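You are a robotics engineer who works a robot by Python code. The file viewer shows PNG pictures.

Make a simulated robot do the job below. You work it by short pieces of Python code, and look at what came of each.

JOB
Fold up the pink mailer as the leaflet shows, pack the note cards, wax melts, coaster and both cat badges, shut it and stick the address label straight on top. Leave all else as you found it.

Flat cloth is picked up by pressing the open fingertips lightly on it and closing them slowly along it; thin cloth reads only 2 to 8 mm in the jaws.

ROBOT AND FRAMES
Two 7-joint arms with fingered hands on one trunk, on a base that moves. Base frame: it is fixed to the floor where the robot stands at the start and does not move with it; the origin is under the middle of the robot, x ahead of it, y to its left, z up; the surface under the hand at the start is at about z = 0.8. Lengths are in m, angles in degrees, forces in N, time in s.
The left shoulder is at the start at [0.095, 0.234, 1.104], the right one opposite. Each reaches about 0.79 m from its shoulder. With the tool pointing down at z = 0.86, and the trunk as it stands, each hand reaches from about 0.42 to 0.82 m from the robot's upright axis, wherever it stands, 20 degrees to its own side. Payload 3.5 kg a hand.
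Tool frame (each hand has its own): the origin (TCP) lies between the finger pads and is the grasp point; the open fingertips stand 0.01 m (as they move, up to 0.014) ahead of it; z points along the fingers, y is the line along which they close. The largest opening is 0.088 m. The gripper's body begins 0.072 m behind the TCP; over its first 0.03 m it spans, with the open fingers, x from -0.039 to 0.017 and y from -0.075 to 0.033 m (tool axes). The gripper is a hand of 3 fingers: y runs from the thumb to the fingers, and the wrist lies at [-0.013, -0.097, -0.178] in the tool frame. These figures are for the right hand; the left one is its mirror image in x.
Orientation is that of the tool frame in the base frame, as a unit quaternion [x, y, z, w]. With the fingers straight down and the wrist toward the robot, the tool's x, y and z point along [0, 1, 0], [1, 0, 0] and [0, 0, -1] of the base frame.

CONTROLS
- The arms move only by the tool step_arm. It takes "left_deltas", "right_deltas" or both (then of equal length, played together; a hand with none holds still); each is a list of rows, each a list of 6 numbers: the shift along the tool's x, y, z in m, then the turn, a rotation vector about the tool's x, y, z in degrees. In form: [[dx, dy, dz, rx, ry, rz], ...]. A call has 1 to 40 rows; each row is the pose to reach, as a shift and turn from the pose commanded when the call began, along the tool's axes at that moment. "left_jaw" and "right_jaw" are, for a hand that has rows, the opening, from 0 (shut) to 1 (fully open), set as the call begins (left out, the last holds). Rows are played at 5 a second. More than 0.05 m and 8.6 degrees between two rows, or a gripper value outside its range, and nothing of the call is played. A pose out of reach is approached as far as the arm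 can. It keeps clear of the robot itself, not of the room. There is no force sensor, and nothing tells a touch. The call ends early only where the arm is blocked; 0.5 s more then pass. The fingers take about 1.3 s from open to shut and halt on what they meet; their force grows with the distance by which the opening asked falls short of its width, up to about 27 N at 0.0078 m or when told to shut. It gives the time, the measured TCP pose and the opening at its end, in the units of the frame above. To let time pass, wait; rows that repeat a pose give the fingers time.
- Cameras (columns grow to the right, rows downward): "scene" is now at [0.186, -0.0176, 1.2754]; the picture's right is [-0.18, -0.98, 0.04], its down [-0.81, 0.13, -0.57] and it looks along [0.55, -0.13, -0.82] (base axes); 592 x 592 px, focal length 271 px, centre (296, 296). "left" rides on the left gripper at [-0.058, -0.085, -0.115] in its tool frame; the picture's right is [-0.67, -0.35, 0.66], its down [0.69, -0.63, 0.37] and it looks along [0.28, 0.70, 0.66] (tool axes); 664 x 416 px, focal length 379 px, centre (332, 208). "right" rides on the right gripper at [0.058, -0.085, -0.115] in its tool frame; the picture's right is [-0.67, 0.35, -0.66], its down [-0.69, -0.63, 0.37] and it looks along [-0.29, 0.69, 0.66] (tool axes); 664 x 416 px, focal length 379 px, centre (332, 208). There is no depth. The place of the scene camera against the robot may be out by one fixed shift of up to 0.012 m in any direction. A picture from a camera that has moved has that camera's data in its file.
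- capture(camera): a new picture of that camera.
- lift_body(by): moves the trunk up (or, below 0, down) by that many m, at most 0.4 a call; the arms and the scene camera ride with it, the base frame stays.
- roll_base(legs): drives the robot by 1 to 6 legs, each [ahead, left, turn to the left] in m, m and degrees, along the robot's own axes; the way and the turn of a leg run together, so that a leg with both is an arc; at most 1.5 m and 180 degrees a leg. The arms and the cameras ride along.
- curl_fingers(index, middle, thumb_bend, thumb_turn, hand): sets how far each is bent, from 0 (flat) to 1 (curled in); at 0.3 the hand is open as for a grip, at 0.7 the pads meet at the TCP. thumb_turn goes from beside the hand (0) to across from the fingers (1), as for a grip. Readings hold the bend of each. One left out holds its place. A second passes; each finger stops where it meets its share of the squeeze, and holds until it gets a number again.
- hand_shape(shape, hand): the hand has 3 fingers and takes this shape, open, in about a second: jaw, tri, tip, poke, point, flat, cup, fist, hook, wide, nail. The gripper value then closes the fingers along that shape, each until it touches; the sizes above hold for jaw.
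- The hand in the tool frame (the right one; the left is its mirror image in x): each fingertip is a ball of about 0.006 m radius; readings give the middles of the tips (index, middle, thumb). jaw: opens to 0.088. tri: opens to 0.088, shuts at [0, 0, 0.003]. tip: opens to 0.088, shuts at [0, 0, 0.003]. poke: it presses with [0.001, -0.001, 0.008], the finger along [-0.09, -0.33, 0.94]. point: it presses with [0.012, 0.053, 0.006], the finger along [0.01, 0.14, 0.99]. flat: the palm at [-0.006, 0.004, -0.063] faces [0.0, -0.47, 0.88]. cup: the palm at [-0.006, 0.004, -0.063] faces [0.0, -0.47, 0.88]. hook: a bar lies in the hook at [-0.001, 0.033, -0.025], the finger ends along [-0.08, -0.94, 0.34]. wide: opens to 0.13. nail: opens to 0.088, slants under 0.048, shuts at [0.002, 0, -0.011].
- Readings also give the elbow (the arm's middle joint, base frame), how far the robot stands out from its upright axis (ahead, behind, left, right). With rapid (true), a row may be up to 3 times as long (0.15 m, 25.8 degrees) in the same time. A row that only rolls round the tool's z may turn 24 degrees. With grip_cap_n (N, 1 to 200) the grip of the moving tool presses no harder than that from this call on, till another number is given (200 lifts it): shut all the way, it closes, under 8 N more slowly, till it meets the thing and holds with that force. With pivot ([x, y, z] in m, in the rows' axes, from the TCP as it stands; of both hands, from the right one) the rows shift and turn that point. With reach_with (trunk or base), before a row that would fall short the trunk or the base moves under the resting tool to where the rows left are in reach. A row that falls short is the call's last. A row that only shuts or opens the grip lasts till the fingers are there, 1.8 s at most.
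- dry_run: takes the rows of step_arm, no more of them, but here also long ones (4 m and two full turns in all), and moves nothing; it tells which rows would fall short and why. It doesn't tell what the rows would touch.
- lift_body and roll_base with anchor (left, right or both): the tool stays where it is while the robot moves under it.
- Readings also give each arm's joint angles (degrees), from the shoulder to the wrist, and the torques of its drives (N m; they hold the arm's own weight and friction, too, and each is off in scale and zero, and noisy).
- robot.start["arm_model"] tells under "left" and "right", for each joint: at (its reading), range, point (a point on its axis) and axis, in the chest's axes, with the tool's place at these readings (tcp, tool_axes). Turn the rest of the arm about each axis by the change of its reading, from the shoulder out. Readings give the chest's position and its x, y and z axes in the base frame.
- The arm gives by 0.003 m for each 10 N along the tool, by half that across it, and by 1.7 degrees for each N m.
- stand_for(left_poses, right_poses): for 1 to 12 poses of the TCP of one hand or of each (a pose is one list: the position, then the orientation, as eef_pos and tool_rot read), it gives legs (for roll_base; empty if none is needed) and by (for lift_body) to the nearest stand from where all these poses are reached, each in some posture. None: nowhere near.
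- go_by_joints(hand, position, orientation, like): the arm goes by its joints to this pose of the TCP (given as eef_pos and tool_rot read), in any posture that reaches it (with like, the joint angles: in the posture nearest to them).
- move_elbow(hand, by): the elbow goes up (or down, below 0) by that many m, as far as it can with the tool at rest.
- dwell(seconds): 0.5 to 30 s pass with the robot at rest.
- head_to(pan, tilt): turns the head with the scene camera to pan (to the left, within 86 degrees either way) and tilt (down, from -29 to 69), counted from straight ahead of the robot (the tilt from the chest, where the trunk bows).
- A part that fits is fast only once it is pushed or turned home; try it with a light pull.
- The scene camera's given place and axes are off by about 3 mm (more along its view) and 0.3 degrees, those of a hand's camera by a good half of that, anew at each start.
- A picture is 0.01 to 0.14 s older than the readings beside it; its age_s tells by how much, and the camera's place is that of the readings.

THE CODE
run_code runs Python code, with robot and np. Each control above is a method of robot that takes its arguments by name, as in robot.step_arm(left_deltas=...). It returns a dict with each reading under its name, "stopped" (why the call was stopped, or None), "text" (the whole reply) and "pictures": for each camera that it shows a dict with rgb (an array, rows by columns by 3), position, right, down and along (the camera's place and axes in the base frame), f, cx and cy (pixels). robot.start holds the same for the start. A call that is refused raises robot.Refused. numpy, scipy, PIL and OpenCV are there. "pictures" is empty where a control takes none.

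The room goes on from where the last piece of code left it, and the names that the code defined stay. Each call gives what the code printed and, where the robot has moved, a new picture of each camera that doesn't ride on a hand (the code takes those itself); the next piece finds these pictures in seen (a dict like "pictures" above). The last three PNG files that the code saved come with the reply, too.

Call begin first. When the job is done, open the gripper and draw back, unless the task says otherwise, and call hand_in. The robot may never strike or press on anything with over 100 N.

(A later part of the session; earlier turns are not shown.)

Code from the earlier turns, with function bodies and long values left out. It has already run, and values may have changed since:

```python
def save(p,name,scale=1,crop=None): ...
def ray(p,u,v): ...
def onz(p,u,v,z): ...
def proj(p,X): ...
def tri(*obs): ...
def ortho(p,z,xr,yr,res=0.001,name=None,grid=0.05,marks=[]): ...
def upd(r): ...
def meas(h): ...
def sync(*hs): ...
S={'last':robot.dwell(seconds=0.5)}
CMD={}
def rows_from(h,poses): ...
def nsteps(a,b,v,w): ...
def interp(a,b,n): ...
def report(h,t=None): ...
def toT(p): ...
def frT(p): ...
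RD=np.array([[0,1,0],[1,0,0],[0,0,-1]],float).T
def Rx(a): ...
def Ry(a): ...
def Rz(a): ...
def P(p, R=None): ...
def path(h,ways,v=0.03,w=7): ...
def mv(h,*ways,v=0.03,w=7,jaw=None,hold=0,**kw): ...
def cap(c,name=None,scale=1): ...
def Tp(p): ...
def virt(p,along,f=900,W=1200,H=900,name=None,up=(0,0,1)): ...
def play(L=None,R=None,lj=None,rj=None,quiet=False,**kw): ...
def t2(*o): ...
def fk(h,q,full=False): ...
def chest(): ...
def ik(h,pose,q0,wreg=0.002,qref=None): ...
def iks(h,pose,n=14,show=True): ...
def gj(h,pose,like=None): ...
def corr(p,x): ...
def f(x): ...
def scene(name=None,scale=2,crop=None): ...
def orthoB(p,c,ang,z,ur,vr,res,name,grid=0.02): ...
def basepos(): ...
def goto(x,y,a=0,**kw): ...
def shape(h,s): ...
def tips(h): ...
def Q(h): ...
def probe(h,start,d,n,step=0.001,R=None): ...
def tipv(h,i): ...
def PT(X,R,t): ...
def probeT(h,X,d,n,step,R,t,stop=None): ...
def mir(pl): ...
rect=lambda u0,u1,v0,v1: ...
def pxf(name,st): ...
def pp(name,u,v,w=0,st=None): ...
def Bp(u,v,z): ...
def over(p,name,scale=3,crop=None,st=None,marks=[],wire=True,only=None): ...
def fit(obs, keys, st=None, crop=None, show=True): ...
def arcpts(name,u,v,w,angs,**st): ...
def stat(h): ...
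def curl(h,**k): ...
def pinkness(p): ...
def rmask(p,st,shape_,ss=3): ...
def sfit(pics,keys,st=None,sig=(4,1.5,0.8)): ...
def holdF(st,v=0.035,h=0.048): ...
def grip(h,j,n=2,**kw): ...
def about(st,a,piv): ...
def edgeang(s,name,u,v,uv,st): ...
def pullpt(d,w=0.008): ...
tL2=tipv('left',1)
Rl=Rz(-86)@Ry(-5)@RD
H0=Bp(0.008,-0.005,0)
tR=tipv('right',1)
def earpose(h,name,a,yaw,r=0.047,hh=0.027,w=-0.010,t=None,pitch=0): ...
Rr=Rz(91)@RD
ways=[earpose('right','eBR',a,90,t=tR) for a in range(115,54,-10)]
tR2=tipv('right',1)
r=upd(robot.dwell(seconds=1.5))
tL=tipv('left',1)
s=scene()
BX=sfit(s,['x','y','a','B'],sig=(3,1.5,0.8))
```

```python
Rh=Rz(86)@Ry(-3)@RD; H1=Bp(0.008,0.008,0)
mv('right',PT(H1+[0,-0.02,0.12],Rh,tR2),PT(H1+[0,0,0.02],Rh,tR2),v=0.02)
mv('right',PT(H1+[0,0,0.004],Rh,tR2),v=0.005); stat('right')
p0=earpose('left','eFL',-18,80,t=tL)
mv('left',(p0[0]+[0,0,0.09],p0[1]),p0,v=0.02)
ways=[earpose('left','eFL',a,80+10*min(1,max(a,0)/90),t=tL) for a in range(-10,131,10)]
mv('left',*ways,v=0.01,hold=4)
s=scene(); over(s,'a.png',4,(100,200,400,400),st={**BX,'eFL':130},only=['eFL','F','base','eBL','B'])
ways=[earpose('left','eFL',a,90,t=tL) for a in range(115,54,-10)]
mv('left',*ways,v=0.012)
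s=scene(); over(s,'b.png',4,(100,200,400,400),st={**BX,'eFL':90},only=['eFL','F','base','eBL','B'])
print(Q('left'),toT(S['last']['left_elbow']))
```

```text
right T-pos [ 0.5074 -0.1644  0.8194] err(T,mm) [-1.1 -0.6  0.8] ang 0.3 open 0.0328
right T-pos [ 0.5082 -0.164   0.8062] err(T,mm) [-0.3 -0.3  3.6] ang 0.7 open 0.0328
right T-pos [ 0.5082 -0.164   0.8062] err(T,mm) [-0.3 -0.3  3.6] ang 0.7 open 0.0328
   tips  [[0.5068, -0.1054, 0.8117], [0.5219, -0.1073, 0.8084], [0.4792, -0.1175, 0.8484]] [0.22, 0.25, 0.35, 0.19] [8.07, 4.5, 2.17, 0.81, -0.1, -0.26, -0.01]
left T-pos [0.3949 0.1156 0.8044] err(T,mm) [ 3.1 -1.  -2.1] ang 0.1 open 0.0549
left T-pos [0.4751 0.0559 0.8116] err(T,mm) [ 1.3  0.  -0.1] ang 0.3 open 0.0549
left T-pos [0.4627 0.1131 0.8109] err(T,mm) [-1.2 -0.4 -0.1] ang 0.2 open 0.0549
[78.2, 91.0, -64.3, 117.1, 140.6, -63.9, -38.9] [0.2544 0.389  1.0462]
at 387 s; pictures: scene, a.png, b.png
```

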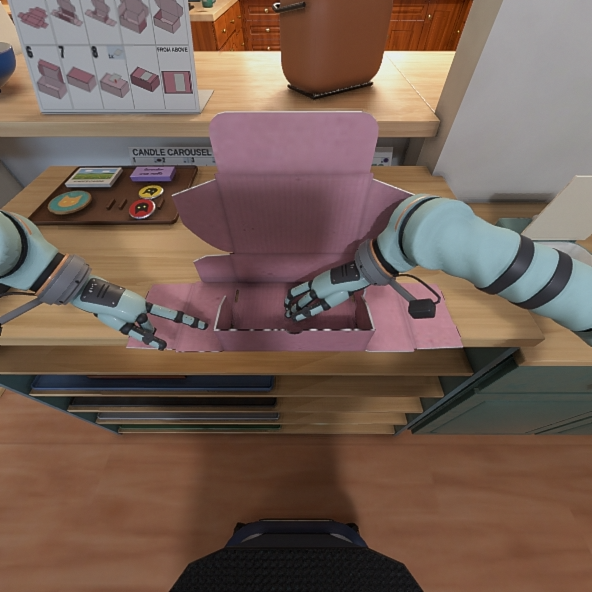

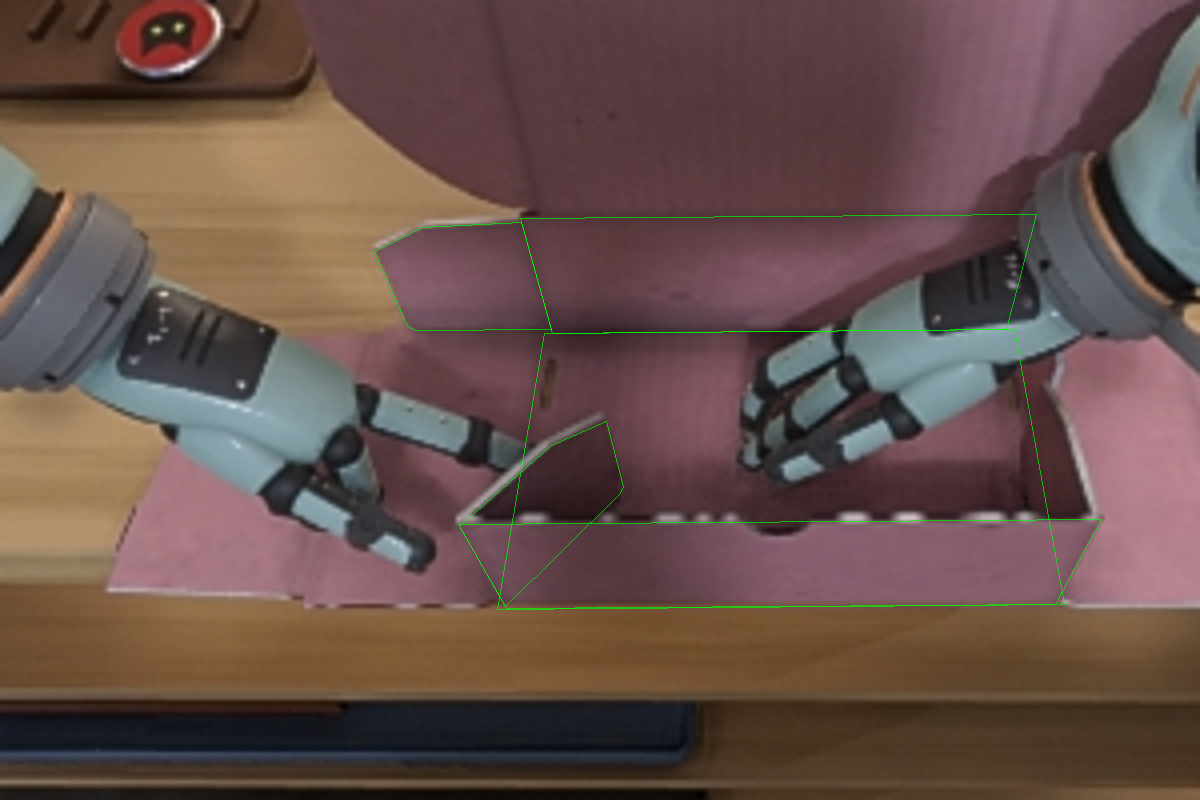

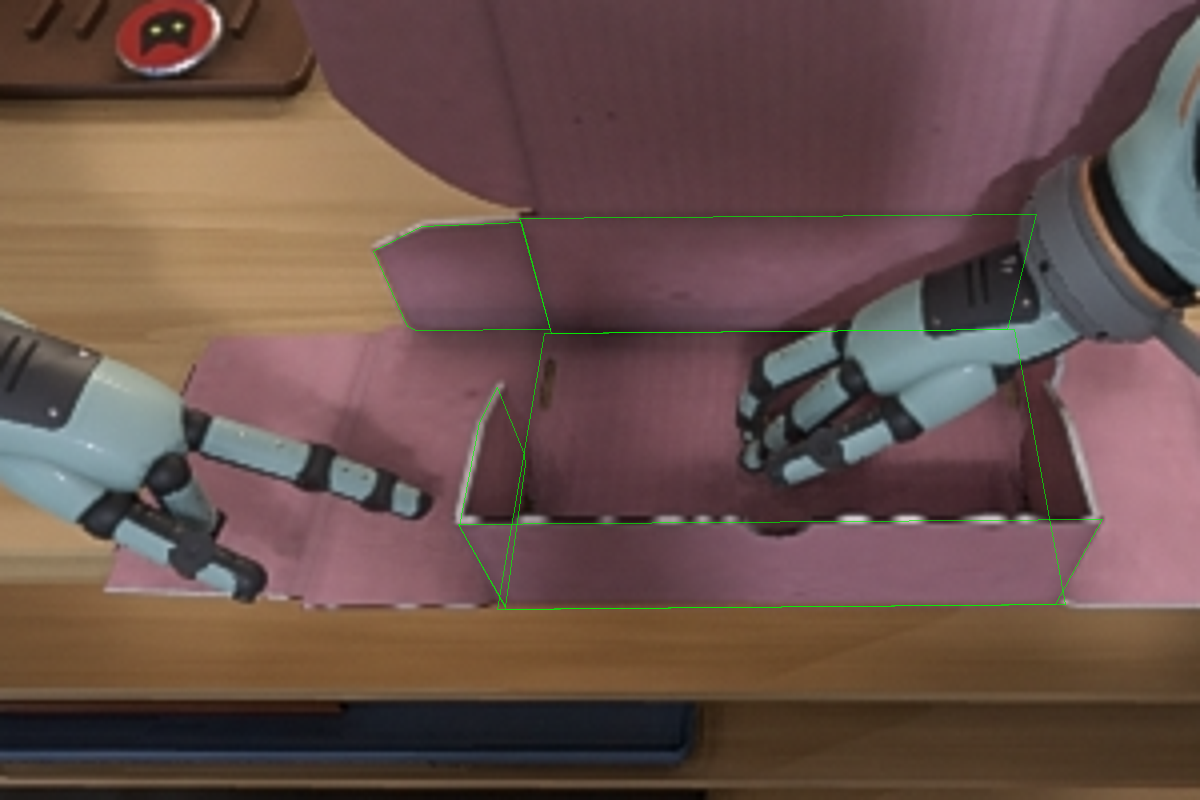

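```python
BX.update(eFL=90,F=86,B=91)
mv('left',PT(Bp(-0.02,0.195,0.03),Rz(-90)@RD,tL),PT(Bp(0.095,0.195,0.03),Rz(-95)@RD,tL),earpose('left','eBL',-15,95,t=tL),v=0.02)
print(Q('left'),toT(S['last']['left_elbow']))
ways=[earpose('left','eBL',a,95-5*min(1,max(a,0)/90),t=tL) for a in list(range(0,131,10))+[132]]
mv('left',*ways,v=0.01,hold=3)
s=scene(); over(s,'a.png',4,(100,200,400,400),st={**BX,'eBL':130},only=['eFL','F','base','eBL','B'])
ways=[earpose('left','eBL',a,90,t=tL) for a in range(115,54,-10)]
mv('left',*ways,v=0.012)
s=scene(); over(s,'b.png',4,(100,200,400,400),st={**BX,'eBL':90},only=['eFL','F','base','eBL','B'])
```

```text
left T-pos [0.6009 0.122  0.8099] err(T,mm) [-0.5 -0.4  1. ] ang 0.4 open 0.0549
[86.0, 67.3, -63.7, 75.8, 149.7, -88.9, -46.9] [0.3503 0.3215 1.0022]
left T-pos [0.5316 0.0538 0.8077] err(T,mm) [ 1.  -0.9 -0.1] ang 0.4 open 0.0549
left T-pos [0.54   0.1131 0.8089] err(T,mm) [ 1.  -0.8  1. ] ang 0.4 open 0.0549
at 397 s; pictures: scene, a.png, b.png
```

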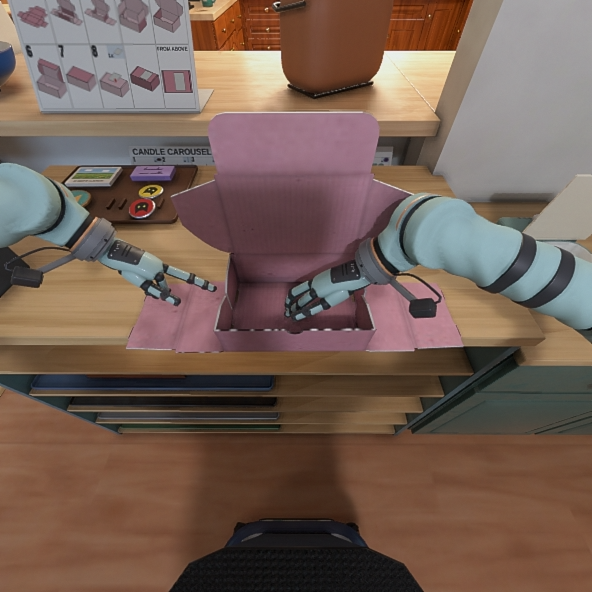

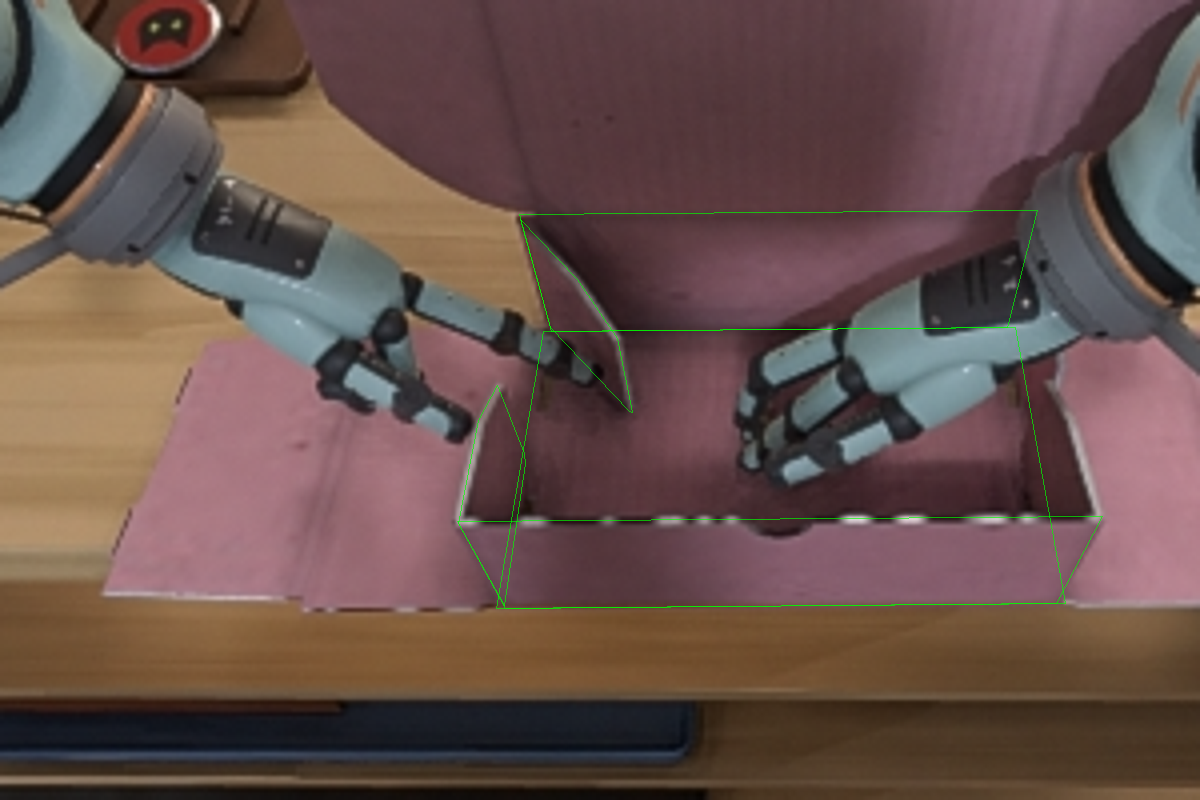

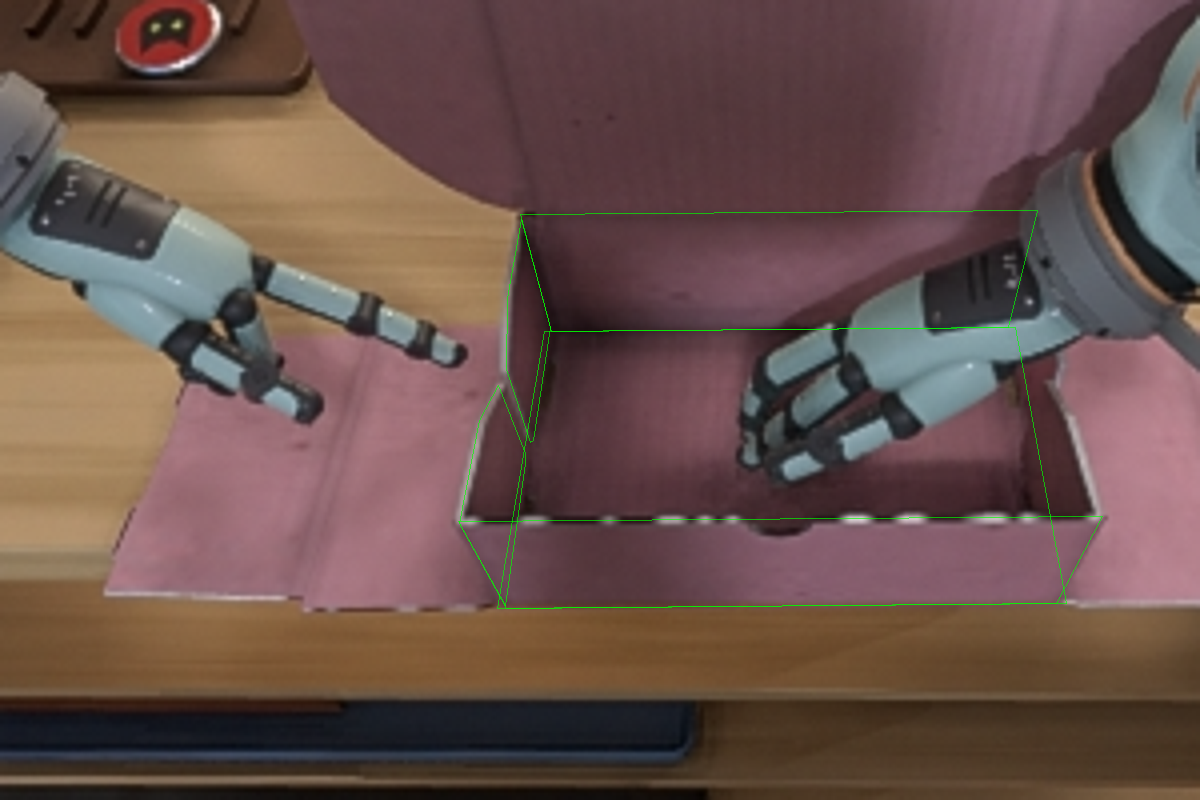

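```python
BX.update(eBL=89)
mv('left',PT(Bp(0.0,0.20,0.05),Rz(-88)@RD,tL),PT(Bp(-0.02,0.20,0.16),Rz(-60)@Ry(-15)@RD,tL),v=0.02)
s=scene(); BX=sfit(s,['x','y','a','B'],sig=(3,1.5,0.8))
Rq=Rz(-55)@Ry(-15)@RD
def lidpt(b,w=0.010,v=0.07,u=0.24): return pp('lid',u,v,w,{**BX,'B':b})
mv('left',PT(lidpt(100),Rq,tL),v=0.02)
mv('left',*[PT(lidpt(b),Rq,tL) for b in (94,90,86,82,78,75)],v=0.01,hold=2)
s=scene(); st=sfit(s,['B'],{**BX,'B':77},sig=(3,1.5,0.8))
mv('left',*[PT(lidpt(b),Rq,tL) for b in (80,85,90,95,100)],v=0.012)
mv('left',PT(Bp(-0.02,0.22,0.16),Rz(-60)@Ry(-15)@RD,tL),v=0.02)
s=scene(); BX=sfit(s,['x','y','a','B'],sig=(3,1.5,0.8)); over(s,'b.png',3,(100,80,500,400))
```

```text
left T-pos [0.444  0.1487 0.9179] err(T,mm) [ 0.8 -1.9 -1. ] ang 0.5 open 0.0549
{'x': 0.5132, 'y': -0.1155, 'a': 0.1, 'B': 92.7}
left T-pos [0.4913 0.0163 0.9249] err(T,mm) [ 2.3 -0.3 -0.2] ang 0.2 open 0.0549
left T-pos [0.5638 0.0142 0.9269] err(T,mm) [ 0.9 -2.5  0.7] ang 0.2 open 0.0549
{'B': 77.2}
left T-pos [0.4896 0.0144 0.925 ] err(T,mm) [ 0.7 -2.2 -0.1] ang 0.2 open 0.0549
left T-pos [0.4462 0.1704 0.9199] err(T,mm) [ 1.9 -0.6  1. ] ang 0.2 open 0.0549
{'x': 0.5133, 'y': -0.1152, 'a': 0.1, 'B': 85.9}
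at 410 s; pictures: scene, b.png
```

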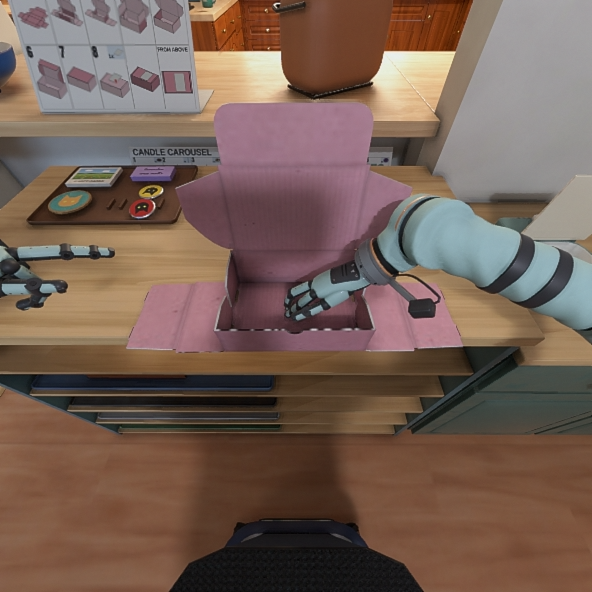

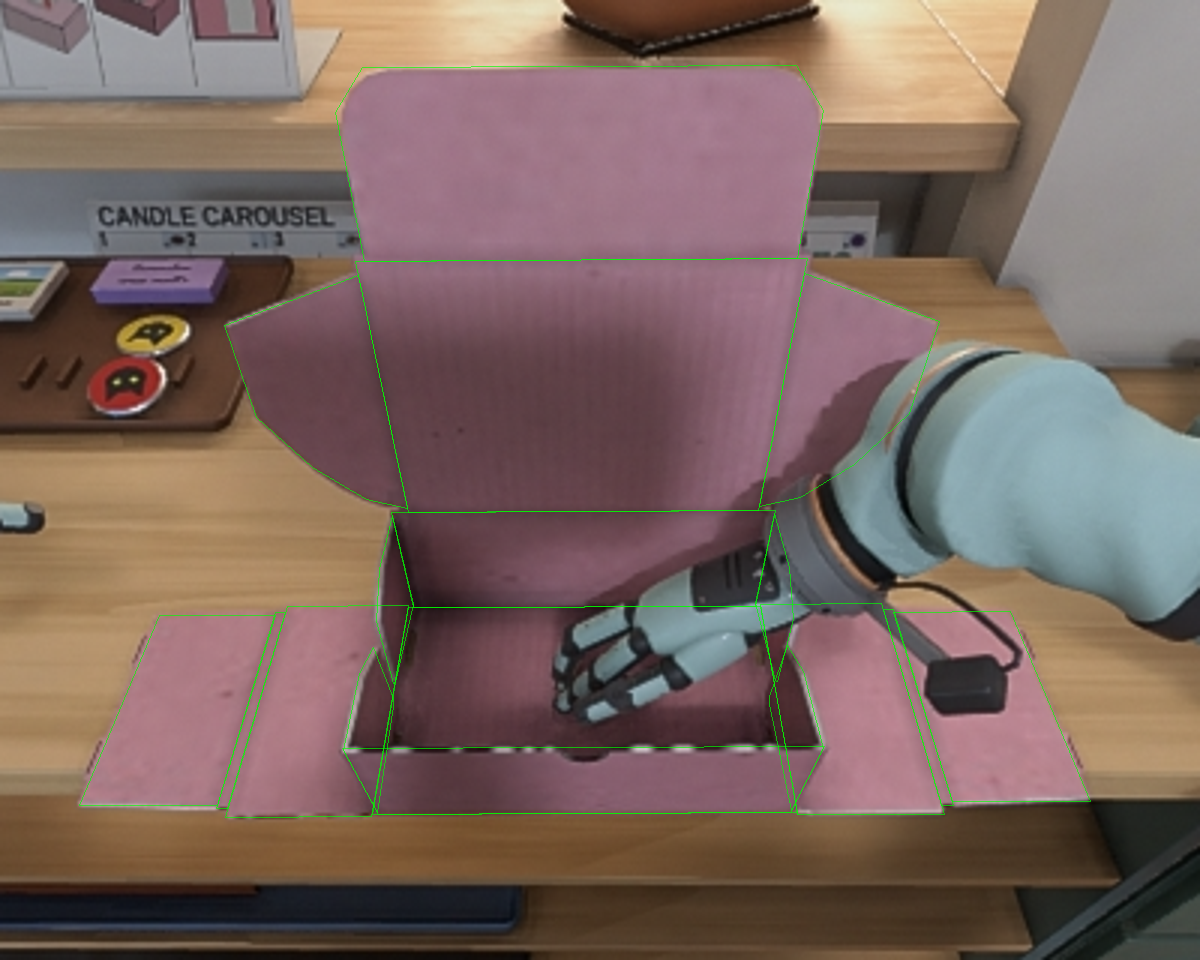

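```python
shape('left','flat'); r=upd(robot.dwell(seconds=1.5)); tL=tipv('left',1); print(r['left_fingertips'])
def sidepose(h,name,a,u,yaw,pitch,t,r=0.056,w=-0.010):
    sg=1 if name[-1]=='L' else -1
    return PT(pp(name,u,sg*(0.1085+r),w,{**BX,name:a}),Rz(-sg*yaw+BX['a'])@Ry(pitch)@RD,t)
p_out=sidepose('left','oL',0,-0.095,62,-26,tL,w=-0.022); p_in=sidepose('left','oL',0,-0.061,62,-26,tL,w=-0.022)
mv('left',(p_out[0]+[0,0,0.12],p_out[1]),p_out,v=0.02)
mv('left',p_in,v=0.01); print(Q('left'),tips('left'))
ways=[sidepose('left','oL',a,-0.061+0.056*np.clip((a-24)/48,0,1),62+20*np.clip((a-24)/48,0,1),-26+12*np.clip((a-24)/48,0,1),tL) for a in range(0,73,6)]
mv('left',*ways,v=0.008,w=4)
stat('right')
s=scene(); over(s,'b.png',4,(100,180,400,400),st={**BX,'oL':72})
```

```text
[[-0.0083, 0.0777, -0.0174], [0.0088, 0.0885, -0.0163], [-0.0335, 0.0469, -0.0391]]
NOTE: ['left hand out of reach, approached as far as the arm can: row 8 (row 8: joint 3, 5 at its end (1 is at the shoulder); short by 0.004 m and 0.0 degrees)']
left T-pos [0.3768 0.1107 0.8062] err(T,mm) [ 0.8  1.9 82.9] ang 0.4 open 0.0
Traceback (most recent call last):
  File "code68", line 7, in <module>
    mv('left',(p_out[0]+[0,0,0.12],p_out[1]),p_out,v=0.02)
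    ~~^^^^^^^^^^^^^^^^^^^^^^^^^^^^^^^^^^^^^^^^^^^^^^^^^^^^
  File "code5", line 55, in mv
    return play(L=ps,lj=jaw,**kw) if h=='left' else play(R=ps,rj=jaw,**kw)
           ~~~~^^^^^^^^^^^^^^^^^^
  File "code11", line 25, in play
    raise RuntimeError('move ended short: %s %s'%(r['stopped'],big))
RuntimeError: move ended short: None ['left']
at 414 s; pictures: scene
```

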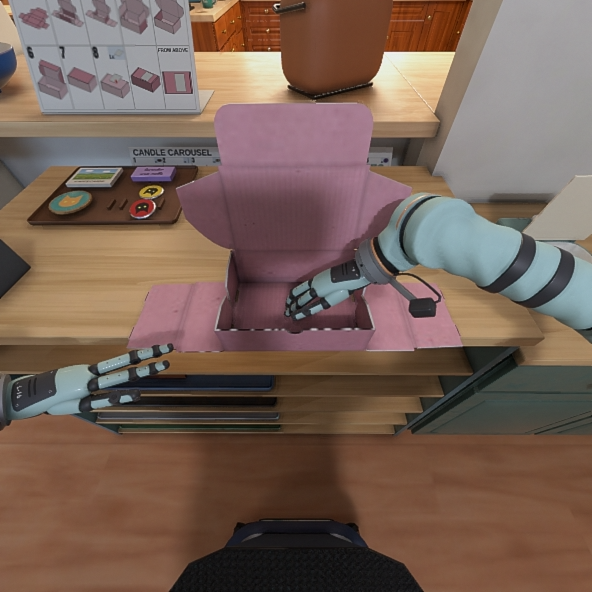

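```python
print(Q('left'),toT(S['last']['left_elbow']))
iks('left',CMD['left']);print();iks('left',p_out); print(); iks('left',ways[-1] if False else sidepose('left','oL',90,0,82,-14,tL))
```

```text
[130.6, 122.3, -145.9, 140.7, 164.6, -18.3, -92.8] [0.1092 0.4115 1.0651]
   {'q': array([-29.,  93.,  23., 137., -42.,  20., 100.]), 'ep': np.float64(0.0), 'ea': np.float64(0.0), 'margin': 7, 'elbow': array([0.098, 0.424, 1.032])}
   {'q': array([ -8.,  62.,  19., 139., 117., -55., -25.]), 'ep': np.float64(0.0), 'ea': np.float64(0.0), 'margin': 5, 'elbow': array([0.059, 0.394, 0.877])}
   {'q': array([ 14., 122., -33., 140.,  46.,  27.,  14.]), 'ep': np.float64(0.0), 'ea': np.float64(0.0), 'margin': 4, 'elbow': array([0.165, 0.386, 1.139])}
   {'q': array([  20.,  120.,  -39.,  140., -124.,  -25., -150.]), 'ep': np.float64(0.0), 'ea': np.float64(0.0), 'margin': 4, 'elbow': array([0.16 , 0.391, 1.132])}
   {'q': array([ -65.,  104.,   51.,  135., -163.,  -17., -118.]), 'ep': np.float64(0.8), 'ea': np.float64(0.3), 'margin': 1, 'elbow': array([0.127, 0.412, 1.086])}

   {'q': array([ -7.,  82.,  -9., 131., -59.,  22., 102.]), 'ep': np.float64(0.1), 'ea': np.float64(0.0), 'margin': 13, 'elbow': array([0.099, 0.421, 0.953])}
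   {'q': array([ -0.,  92., -21., 131., -20.,  14.,  70.]), 'ep': np.float64(0.0), 'ea': np.float64(0.0), 'margin': 13, 'elbow': array([0.13 , 0.424, 0.994])}
   {'q': array([ -8.,  54.,   6., 131., 111., -54., -39.]), 'ep': np.float64(0.0), 'ea': np.float64(0.0), 'margin': 13, 'elbow': array([0.043, 0.369, 0.837])}
   {'q': array([  5.,  95., -27., 132.,  -1.,  13.,  52.]), 'ep': np.float64(0.0), 'ea': np.float64(0.0), 'margin': 12, 'elbow': array([0.142, 0.423, 1.008])}
   {'q': array([  23.,  101.,  -49.,  133., -143.,  -16., -150.]), 'ep': np.float64(0.0), 'ea': np.float64(0.0), 'margin': 11, 'elbow': array([0.164, 0.419, 1.031])}

   {'q': array([ 41.,  59.,  -9., 110., 129., -90., -17.]), 'ep': np.float64(0.0), 'ea': np.float64(0.0), 'margin': 34, 'elbow': array([0.253, 0.356, 0.867])}
   {'q': array([ 52.,  79., -33., 111., -77.,  64., 111.]), 'ep': np.float64(0.0), 'ea': np.float64(0.0), 'margin': 33, 'elbow': array([0.254, 0.39 , 0.962])}
   {'q': array([ 63.,  85., -48., 112., -66.,  56., 107.]), 'ep': np.float64(0.0), 'ea': np.float64(0.0), 'margin': 32, 'elbow': array([0.257, 0.391, 1.001])}
   {'q': array([ 76.,  88., -65., 112., -57.,  50., 103.]), 'ep': np.float64(0.0), 'ea': np.float64(0.0), 'margin': 32, 'elbow': array([0.262, 0.388, 1.032])}
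   {'q': array([ 137.,   80., -145.,  111., -163.,  -39.,  -99.]), 'ep': np.float64(0.0), 'ea': np.float64(0.0), 'margin': 1, 'elbow': array([0.296, 0.334, 1.149])}
at 414 s; pictures: none, as the robot has not moved
```

```python
goto(-0.035,-0.12,anchor='right'); stat('right')
pf=P([0.40,0.16,0.98],Rz(-60)@Ry(-12)@RD)
mv('left',pf,v=0.025)
o=ik('left',pf,[20,60,0,125,120,-70,-20],qref=np.array([30,60,0,125,120,-70,-20]));print(o,Q('left'))
gj('left',pf,o['q'])
```

```text
base [-0.0331 -0.1166 -0.2   ] None
right T-pos [ 0.5069 -0.1623  0.8069] err(T,mm) [0. 0. 0.] ang 0.0 open 0.0328
   tips  [[0.5053, -0.1037, 0.8125], [0.52, -0.106, 0.808], [0.4776, -0.1159, 0.8491]] [0.22, 0.25, 0.35, 0.19] [7.99, 5.44, 1.74, -0.51, -0.77, -0.73, 0.0]
left T-pos [0.3997 0.1617 0.982 ] err(T,mm) [-0.3  1.7  2. ] ang 0.2 open 0.0
{'q': array([ 24.,  86.,  27., 122., 143., -86.,   7.]), 'ep': np.float64(0.0), 'ea': np.float64(0.0), 'margin': 21, 'elbow': array([0.14 , 0.422, 0.99 ])} [117.0, 119.7, -84.4, 125.6, 154.8, -61.8, -20.4]
left T-pos [0.4017 0.1597 0.9804] err(T,mm) [ 1.7 -0.3  0.4] ang 0.4 open 0.0
None [23.5, 86.3, 28.1, 121.5, 144.1, -86.3, 7.5]
at 422 s; pictures: scene
```

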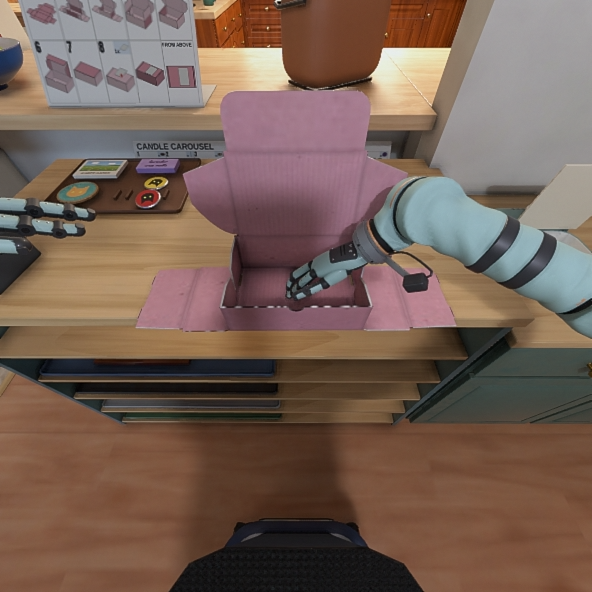

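```python
s=scene(); BX=sfit(s,['x','y','a'],sig=(1.5,0.8))
p_out=sidepose('left','oL',0,-0.095,62,-26,tL,w=-0.022); p_in=sidepose('left','oL',0,-0.061,62,-26,tL,w=-0.022)
mv('left',(p_out[0]+[0,0,0.12],p_out[1]),p_out,v=0.02)
mv('left',p_in,v=0.01); print(Q('left'),tips('left'))
ways=[sidepose('left','oL',a,-0.061+0.056*np.clip((a-24)/48,0,1),62+20*np.clip((a-24)/48,0,1),-26+12*np.clip((a-24)/48,0,1),tL) for a in range(0,73,6)]
mv('left',*ways,v=0.008,w=4)
stat('right')
s=scene(); over(s,'b.png',4,(100,160,400,380),st={**BX,'oL':72})
```

```text
{'x': 0.5133, 'y': -0.1152, 'a': 0.1}
left T-pos [0.3763 0.1083 0.7235] err(T,mm) [ 0.  -0.6  0.2] ang 0.2 open 0.0
left T-pos [0.4101 0.1094 0.7238] err(T,mm) [-0.2  0.4  0.5] ang 0.2 open 0.0
[9.2, 39.6, 9.3, 120.6, 109.5, -76.0, -27.9] [[0.4319 0.0506 0.7736]
 [0.4517 0.0496 0.7774]
 [0.3922 0.0717 0.7796]]
left T-pos [0.4879 0.1008 0.811 ] err(T,mm) [ 0.   0.8 -0.6] ang 0.1 open 0.0
right T-pos [ 0.5093 -0.1615  0.8086] err(T,mm) [2.5 0.8 1.7] ang 0.4 open 0.0323
   tips  [[0.5065, -0.1039, 0.814], [0.5163, -0.1056, 0.8081], [0.4802, -0.1153, 0.8511]] [0.23, 0.25, 0.35, 0.19] [9.79, 5.71, 3.5, 1.09, 0.05, -0.29, -0.07]
at 432 s; pictures: scene, b.png
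```

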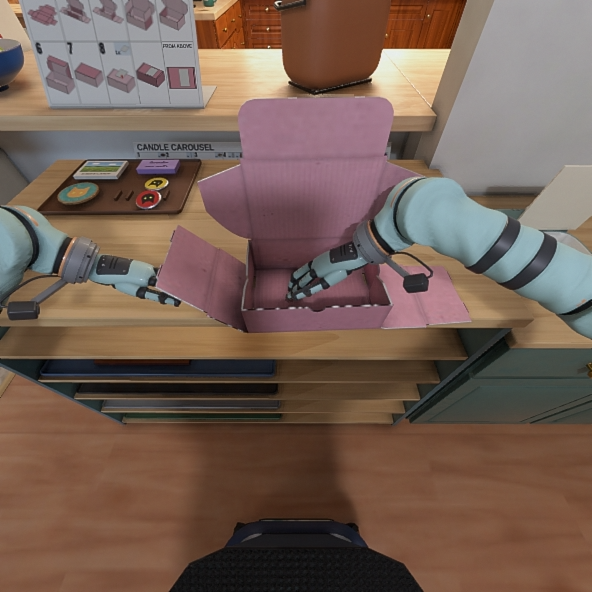

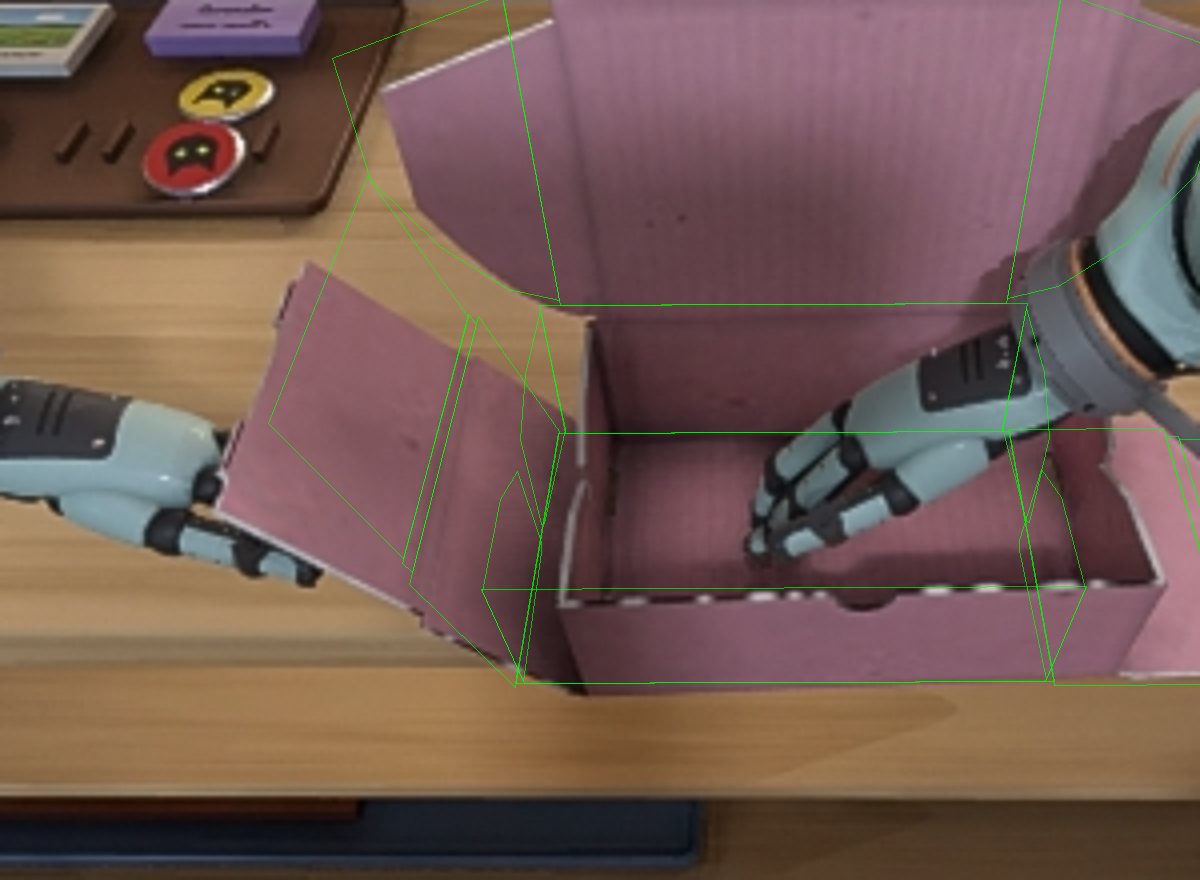

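```python
X=toT(CMD['right'][0]); mv('right',P(X+[0,0,-0.0045],Rh),v=0.003); stat('right')
s=scene(); BX.update(y=-0.137,a=2.5,oL=50); BX=sfit(s,['x','y','a','B','oL'],sig=(4,1.5,0.8)); over(s,'b.png',4,(130,160,430,380))
```

```text
right T-pos [ 0.5083 -0.161   0.8064] err(T,mm) [1.5 1.3 4. ] ang 1.2 open 0.0328
right T-pos [ 0.5083 -0.161   0.8064] err(T,mm) [1.5 1.3 4. ] ang 1.2 open 0.0328
   tips  [[0.5064, -0.1034, 0.8118], [0.5193, -0.1052, 0.8084], [0.4794, -0.1147, 0.849]] [0.23, 0.26, 0.35, 0.19] [8.57, 6.0, 2.24, -0.96, -0.97, -0.76, 0.01]
{'x': 0.5126, 'y': -0.153, 'a': 5.0, 'B': 91.0, 'oL': 41.7}
at 434 s; pictures: scene, b.png
```

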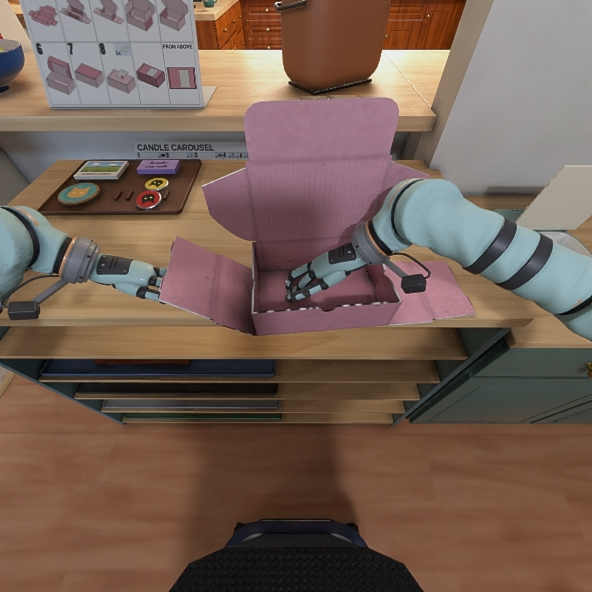

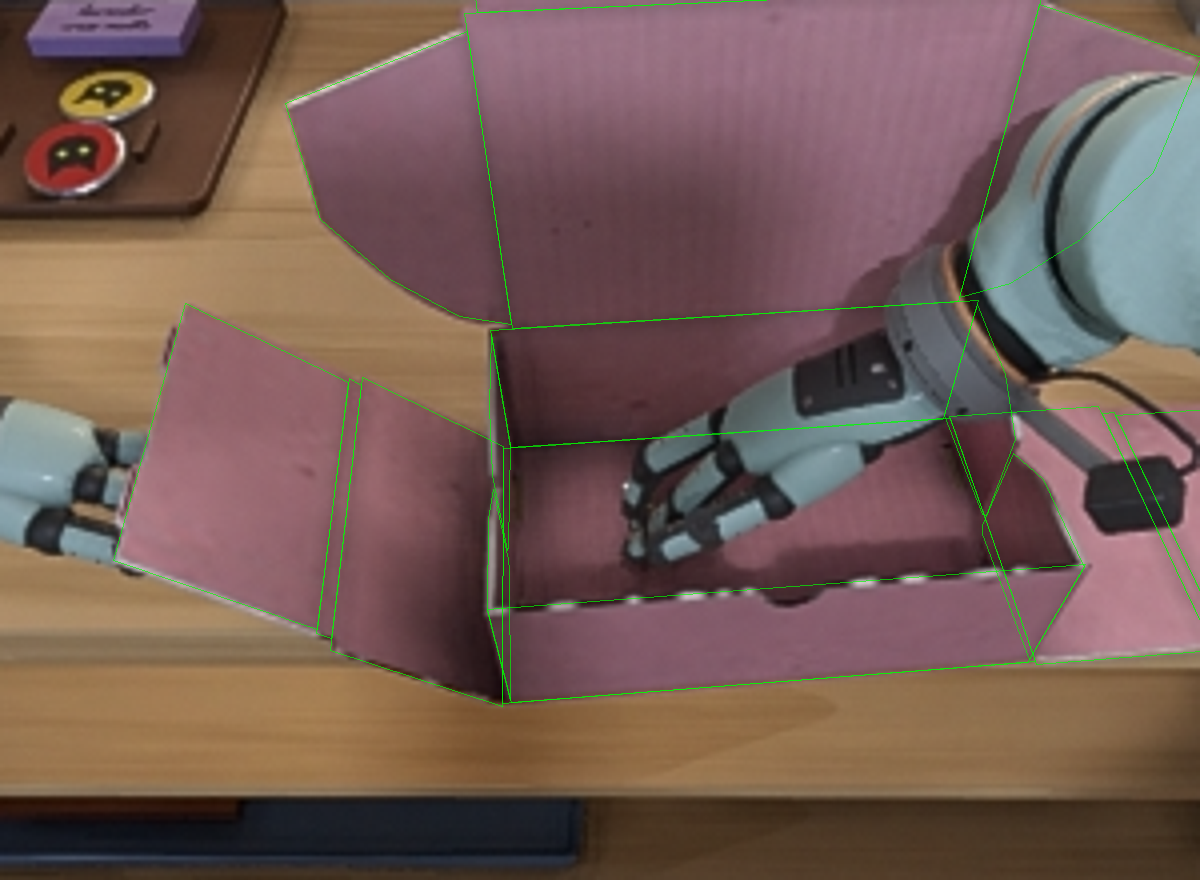

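```python
X=toT(CMD['right'][0]); mv('right',P(X+[0,0,-0.001],Rh),v=0.003)
ways=[sidepose('left','oL',a,-0.003,82,-14,tL,r=0.058) for a in range(44,81,6)]
mv('left',*ways,v=0.007,w=4)
stat('right')
s=scene(); BX.update(oL=78); BX=sfit(s,['x','y','a','B','oL'],sig=(3,1.5,0.8)); over(s,'b.png',4,(130,160,430,380))
```

```text
right T-pos [ 0.5104 -0.1622  0.8063] err(T,mm) [3.5 0.1 4.9] ang 1.6 open 0.0325
left T-pos [0.4726 0.0532 0.8155] err(T,mm) [ 1.2  0.7 -1.4] ang 0.2 open 0.0
right T-pos [ 0.5097 -0.1611  0.8053] err(T,mm) [2.9 1.2 3.9] ang 1.4 open 0.0325
   tips  [[0.5078, -0.1017, 0.8117], [0.5245, -0.1036, 0.8071], [0.4803, -0.1151, 0.8478]] [0.22, 0.25, 0.35, 0.19] [8.56, 4.14, 0.8, 1.17, 0.14, -0.67, -0.07]
{'x': 0.5188, 'y': -0.1568, 'a': 3.6, 'B': 91.3, 'oL': 74.7}
at 437 s; pictures: scene, b.png
```

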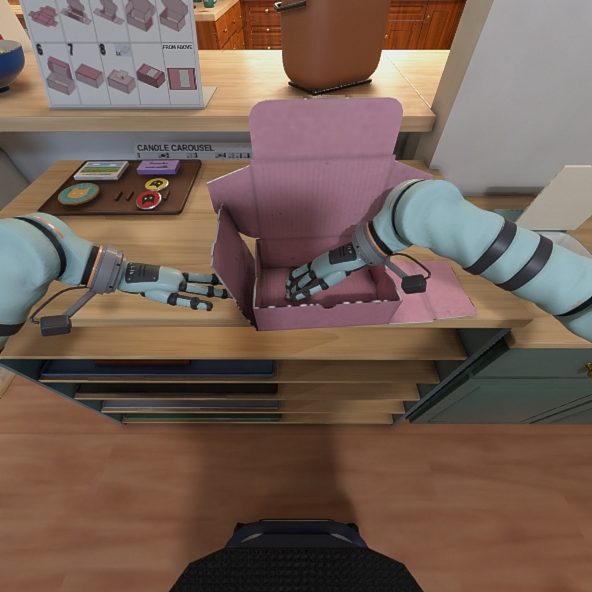

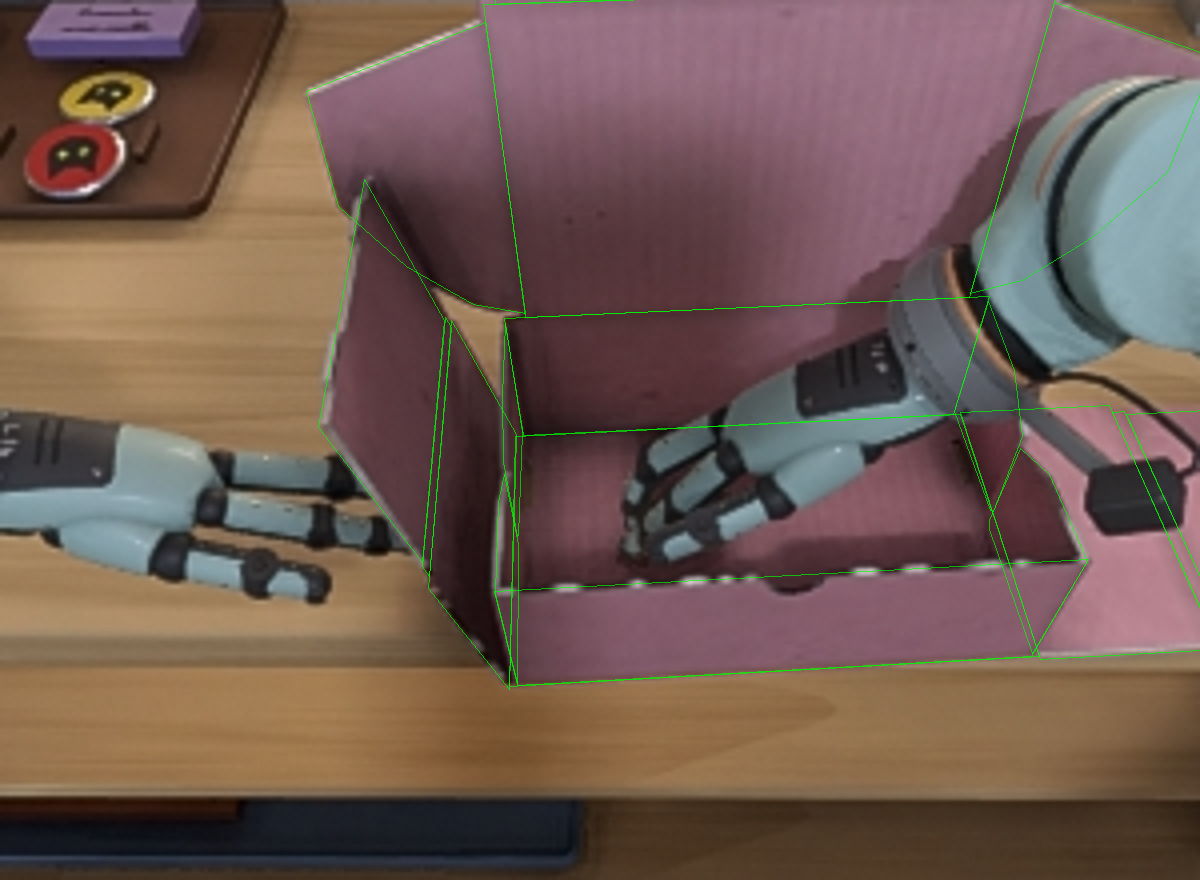

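```python
ways=[sidepose('left','oL',a,-0.003,82,-14,tL,r=0.058) for a in (82,86,90,93)]
mv('left',*ways,v=0.005,w=4)
stat('right')
s=scene(); BX.update(oL=89); BX=sfit(s,['x','y','a','B'],sig=(3,1.5,0.8)); over(s,'b.png',4,(130,160,430,380))
pl=Tp(cap('left')); over(pl,'l.png',1.5)
pr=Tp(cap('right')); over(pr,'r.png',1.5,wire=False)
```

```text
left T-pos [0.483  0.0372 0.8201] err(T,mm) [-0.5  0.5  0.2] ang 0.3 open 0.0
right T-pos [ 0.5101 -0.161   0.8052] err(T,mm) [3.3 1.3 3.8] ang 1.0 open 0.0326
   tips  [[0.5073, -0.1024, 0.8112], [0.5184, -0.1041, 0.8078], [0.481, -0.1145, 0.8475]] [0.22, 0.24, 0.35, 0.19] [8.08, 4.32, 0.93, 1.66, 0.16, -0.92, -0.07]
{'x': 0.5248, 'y': -0.1596, 'a': 4.5, 'B': 91.1}
at 439 s; pictures: scene, b.png, l.png, r.png
```

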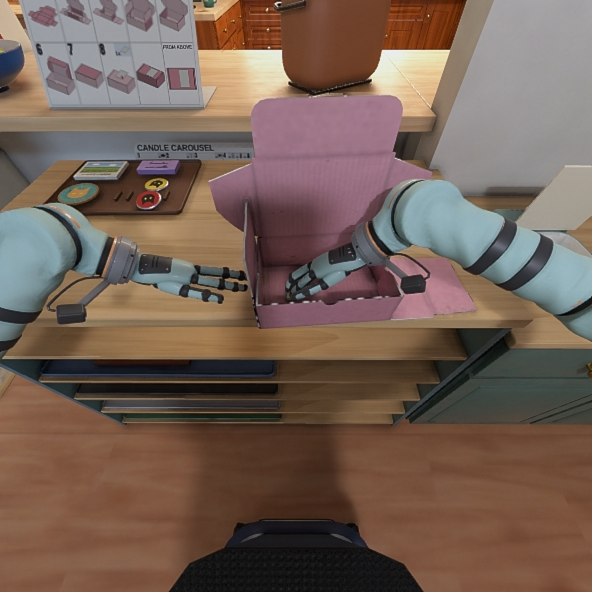

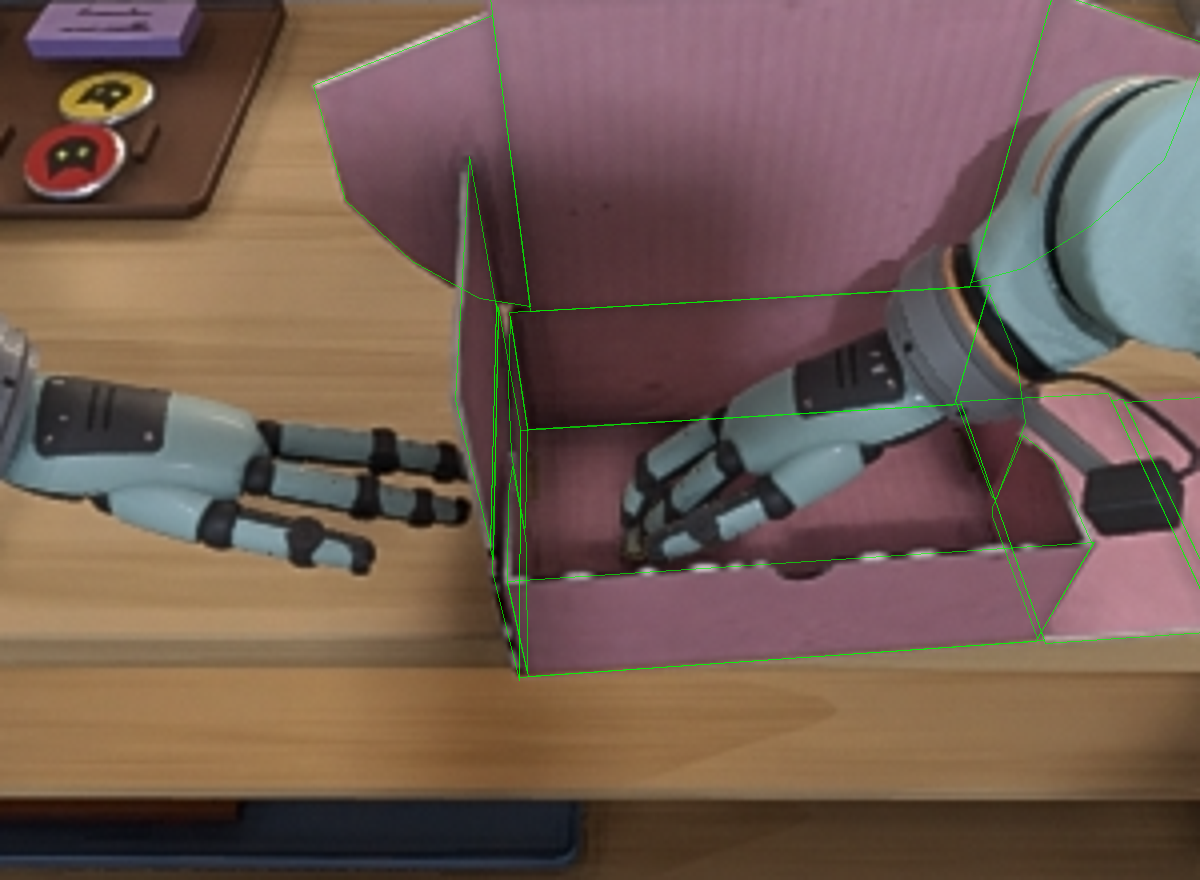

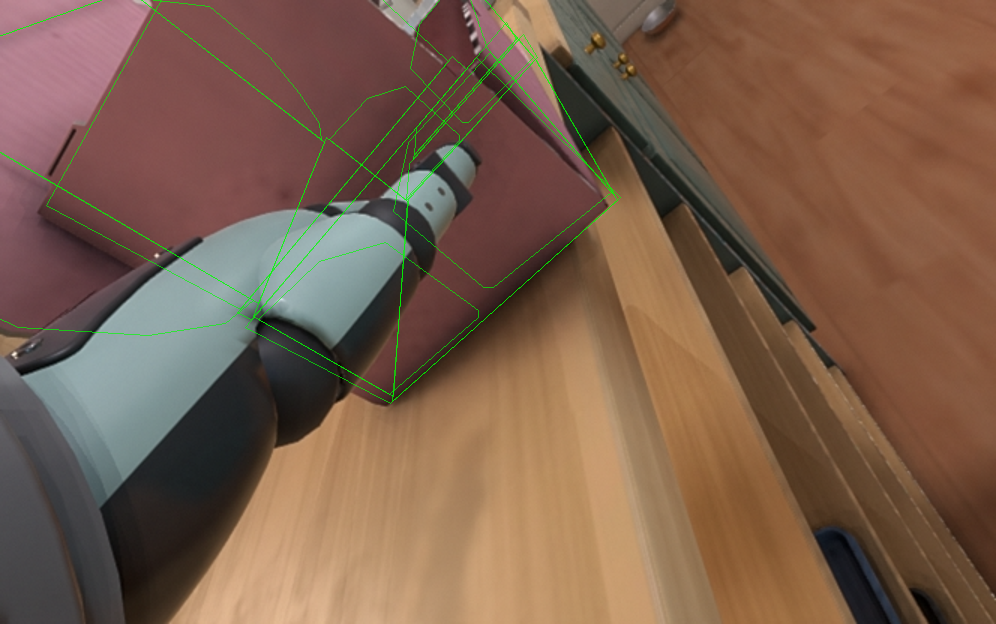

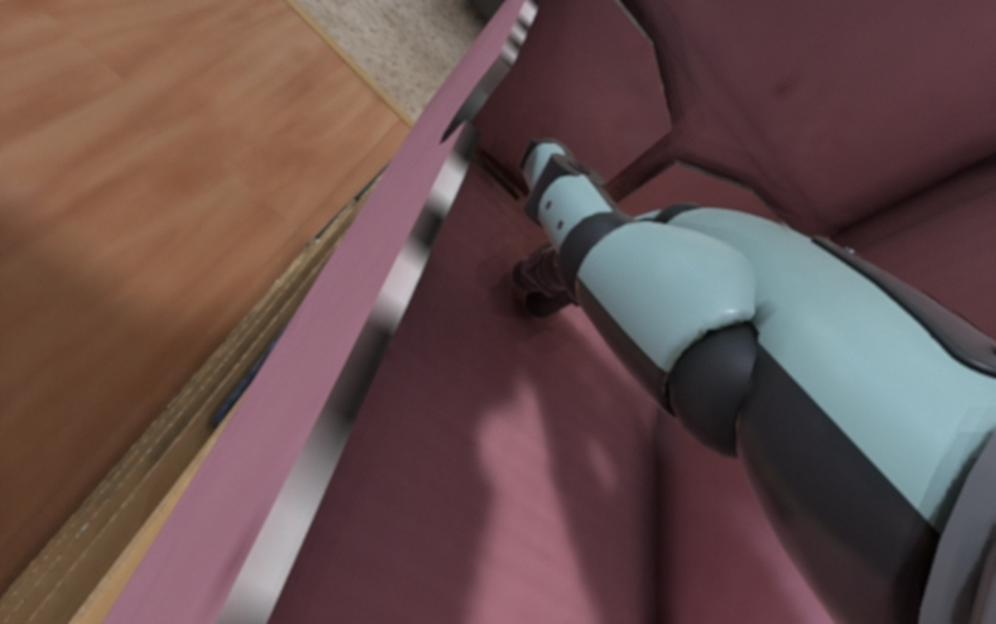

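```python
upd(robot.dwell(seconds=3))
s=scene(); BX=sfit(s,['x','y','a'],sig=(3,1.5,0.8))
ways=[sidepose('left','oL',a,-0.003,82,-14,tL,r=0.058) for a in (82,72,62,52,45)]
mv('left',*ways,v=0.01,w=4)
X=toT(CMD['right'][0]); mv('right',P(X+[0,-0.01,0.05],Rh),v=0.01)
shape('right','flat'); r=upd(robot.dwell(seconds=1)); sync('right'); tR=tipv('right',1); print(tR)
s=scene(); BX.update(oL=65); BX=sfit(s,['x','y','a','B','oL'],sig=(3,1.5,0.8)); over(s,'b.png',4,(130,160,430,380))
```

```text
{'x': 0.5356, 'y': -0.161, 'a': 5.5}
left T-pos [0.4919 0.0714 0.7947] err(T,mm) [ 1.8 -0.7 -0.7] ang 0.2 open 0.0
right T-pos [ 0.5084 -0.1717  0.8505] err(T,mm) [ 1.6  0.5 -0.9] ang 0.2 open 0.0325
[-0.0093  0.0896 -0.0172]
{'x': 0.5305, 'y': -0.1625, 'a': 9.7, 'B': 91.2, 'oL': 59.2}
at 449 s; pictures: scene, b.png
```

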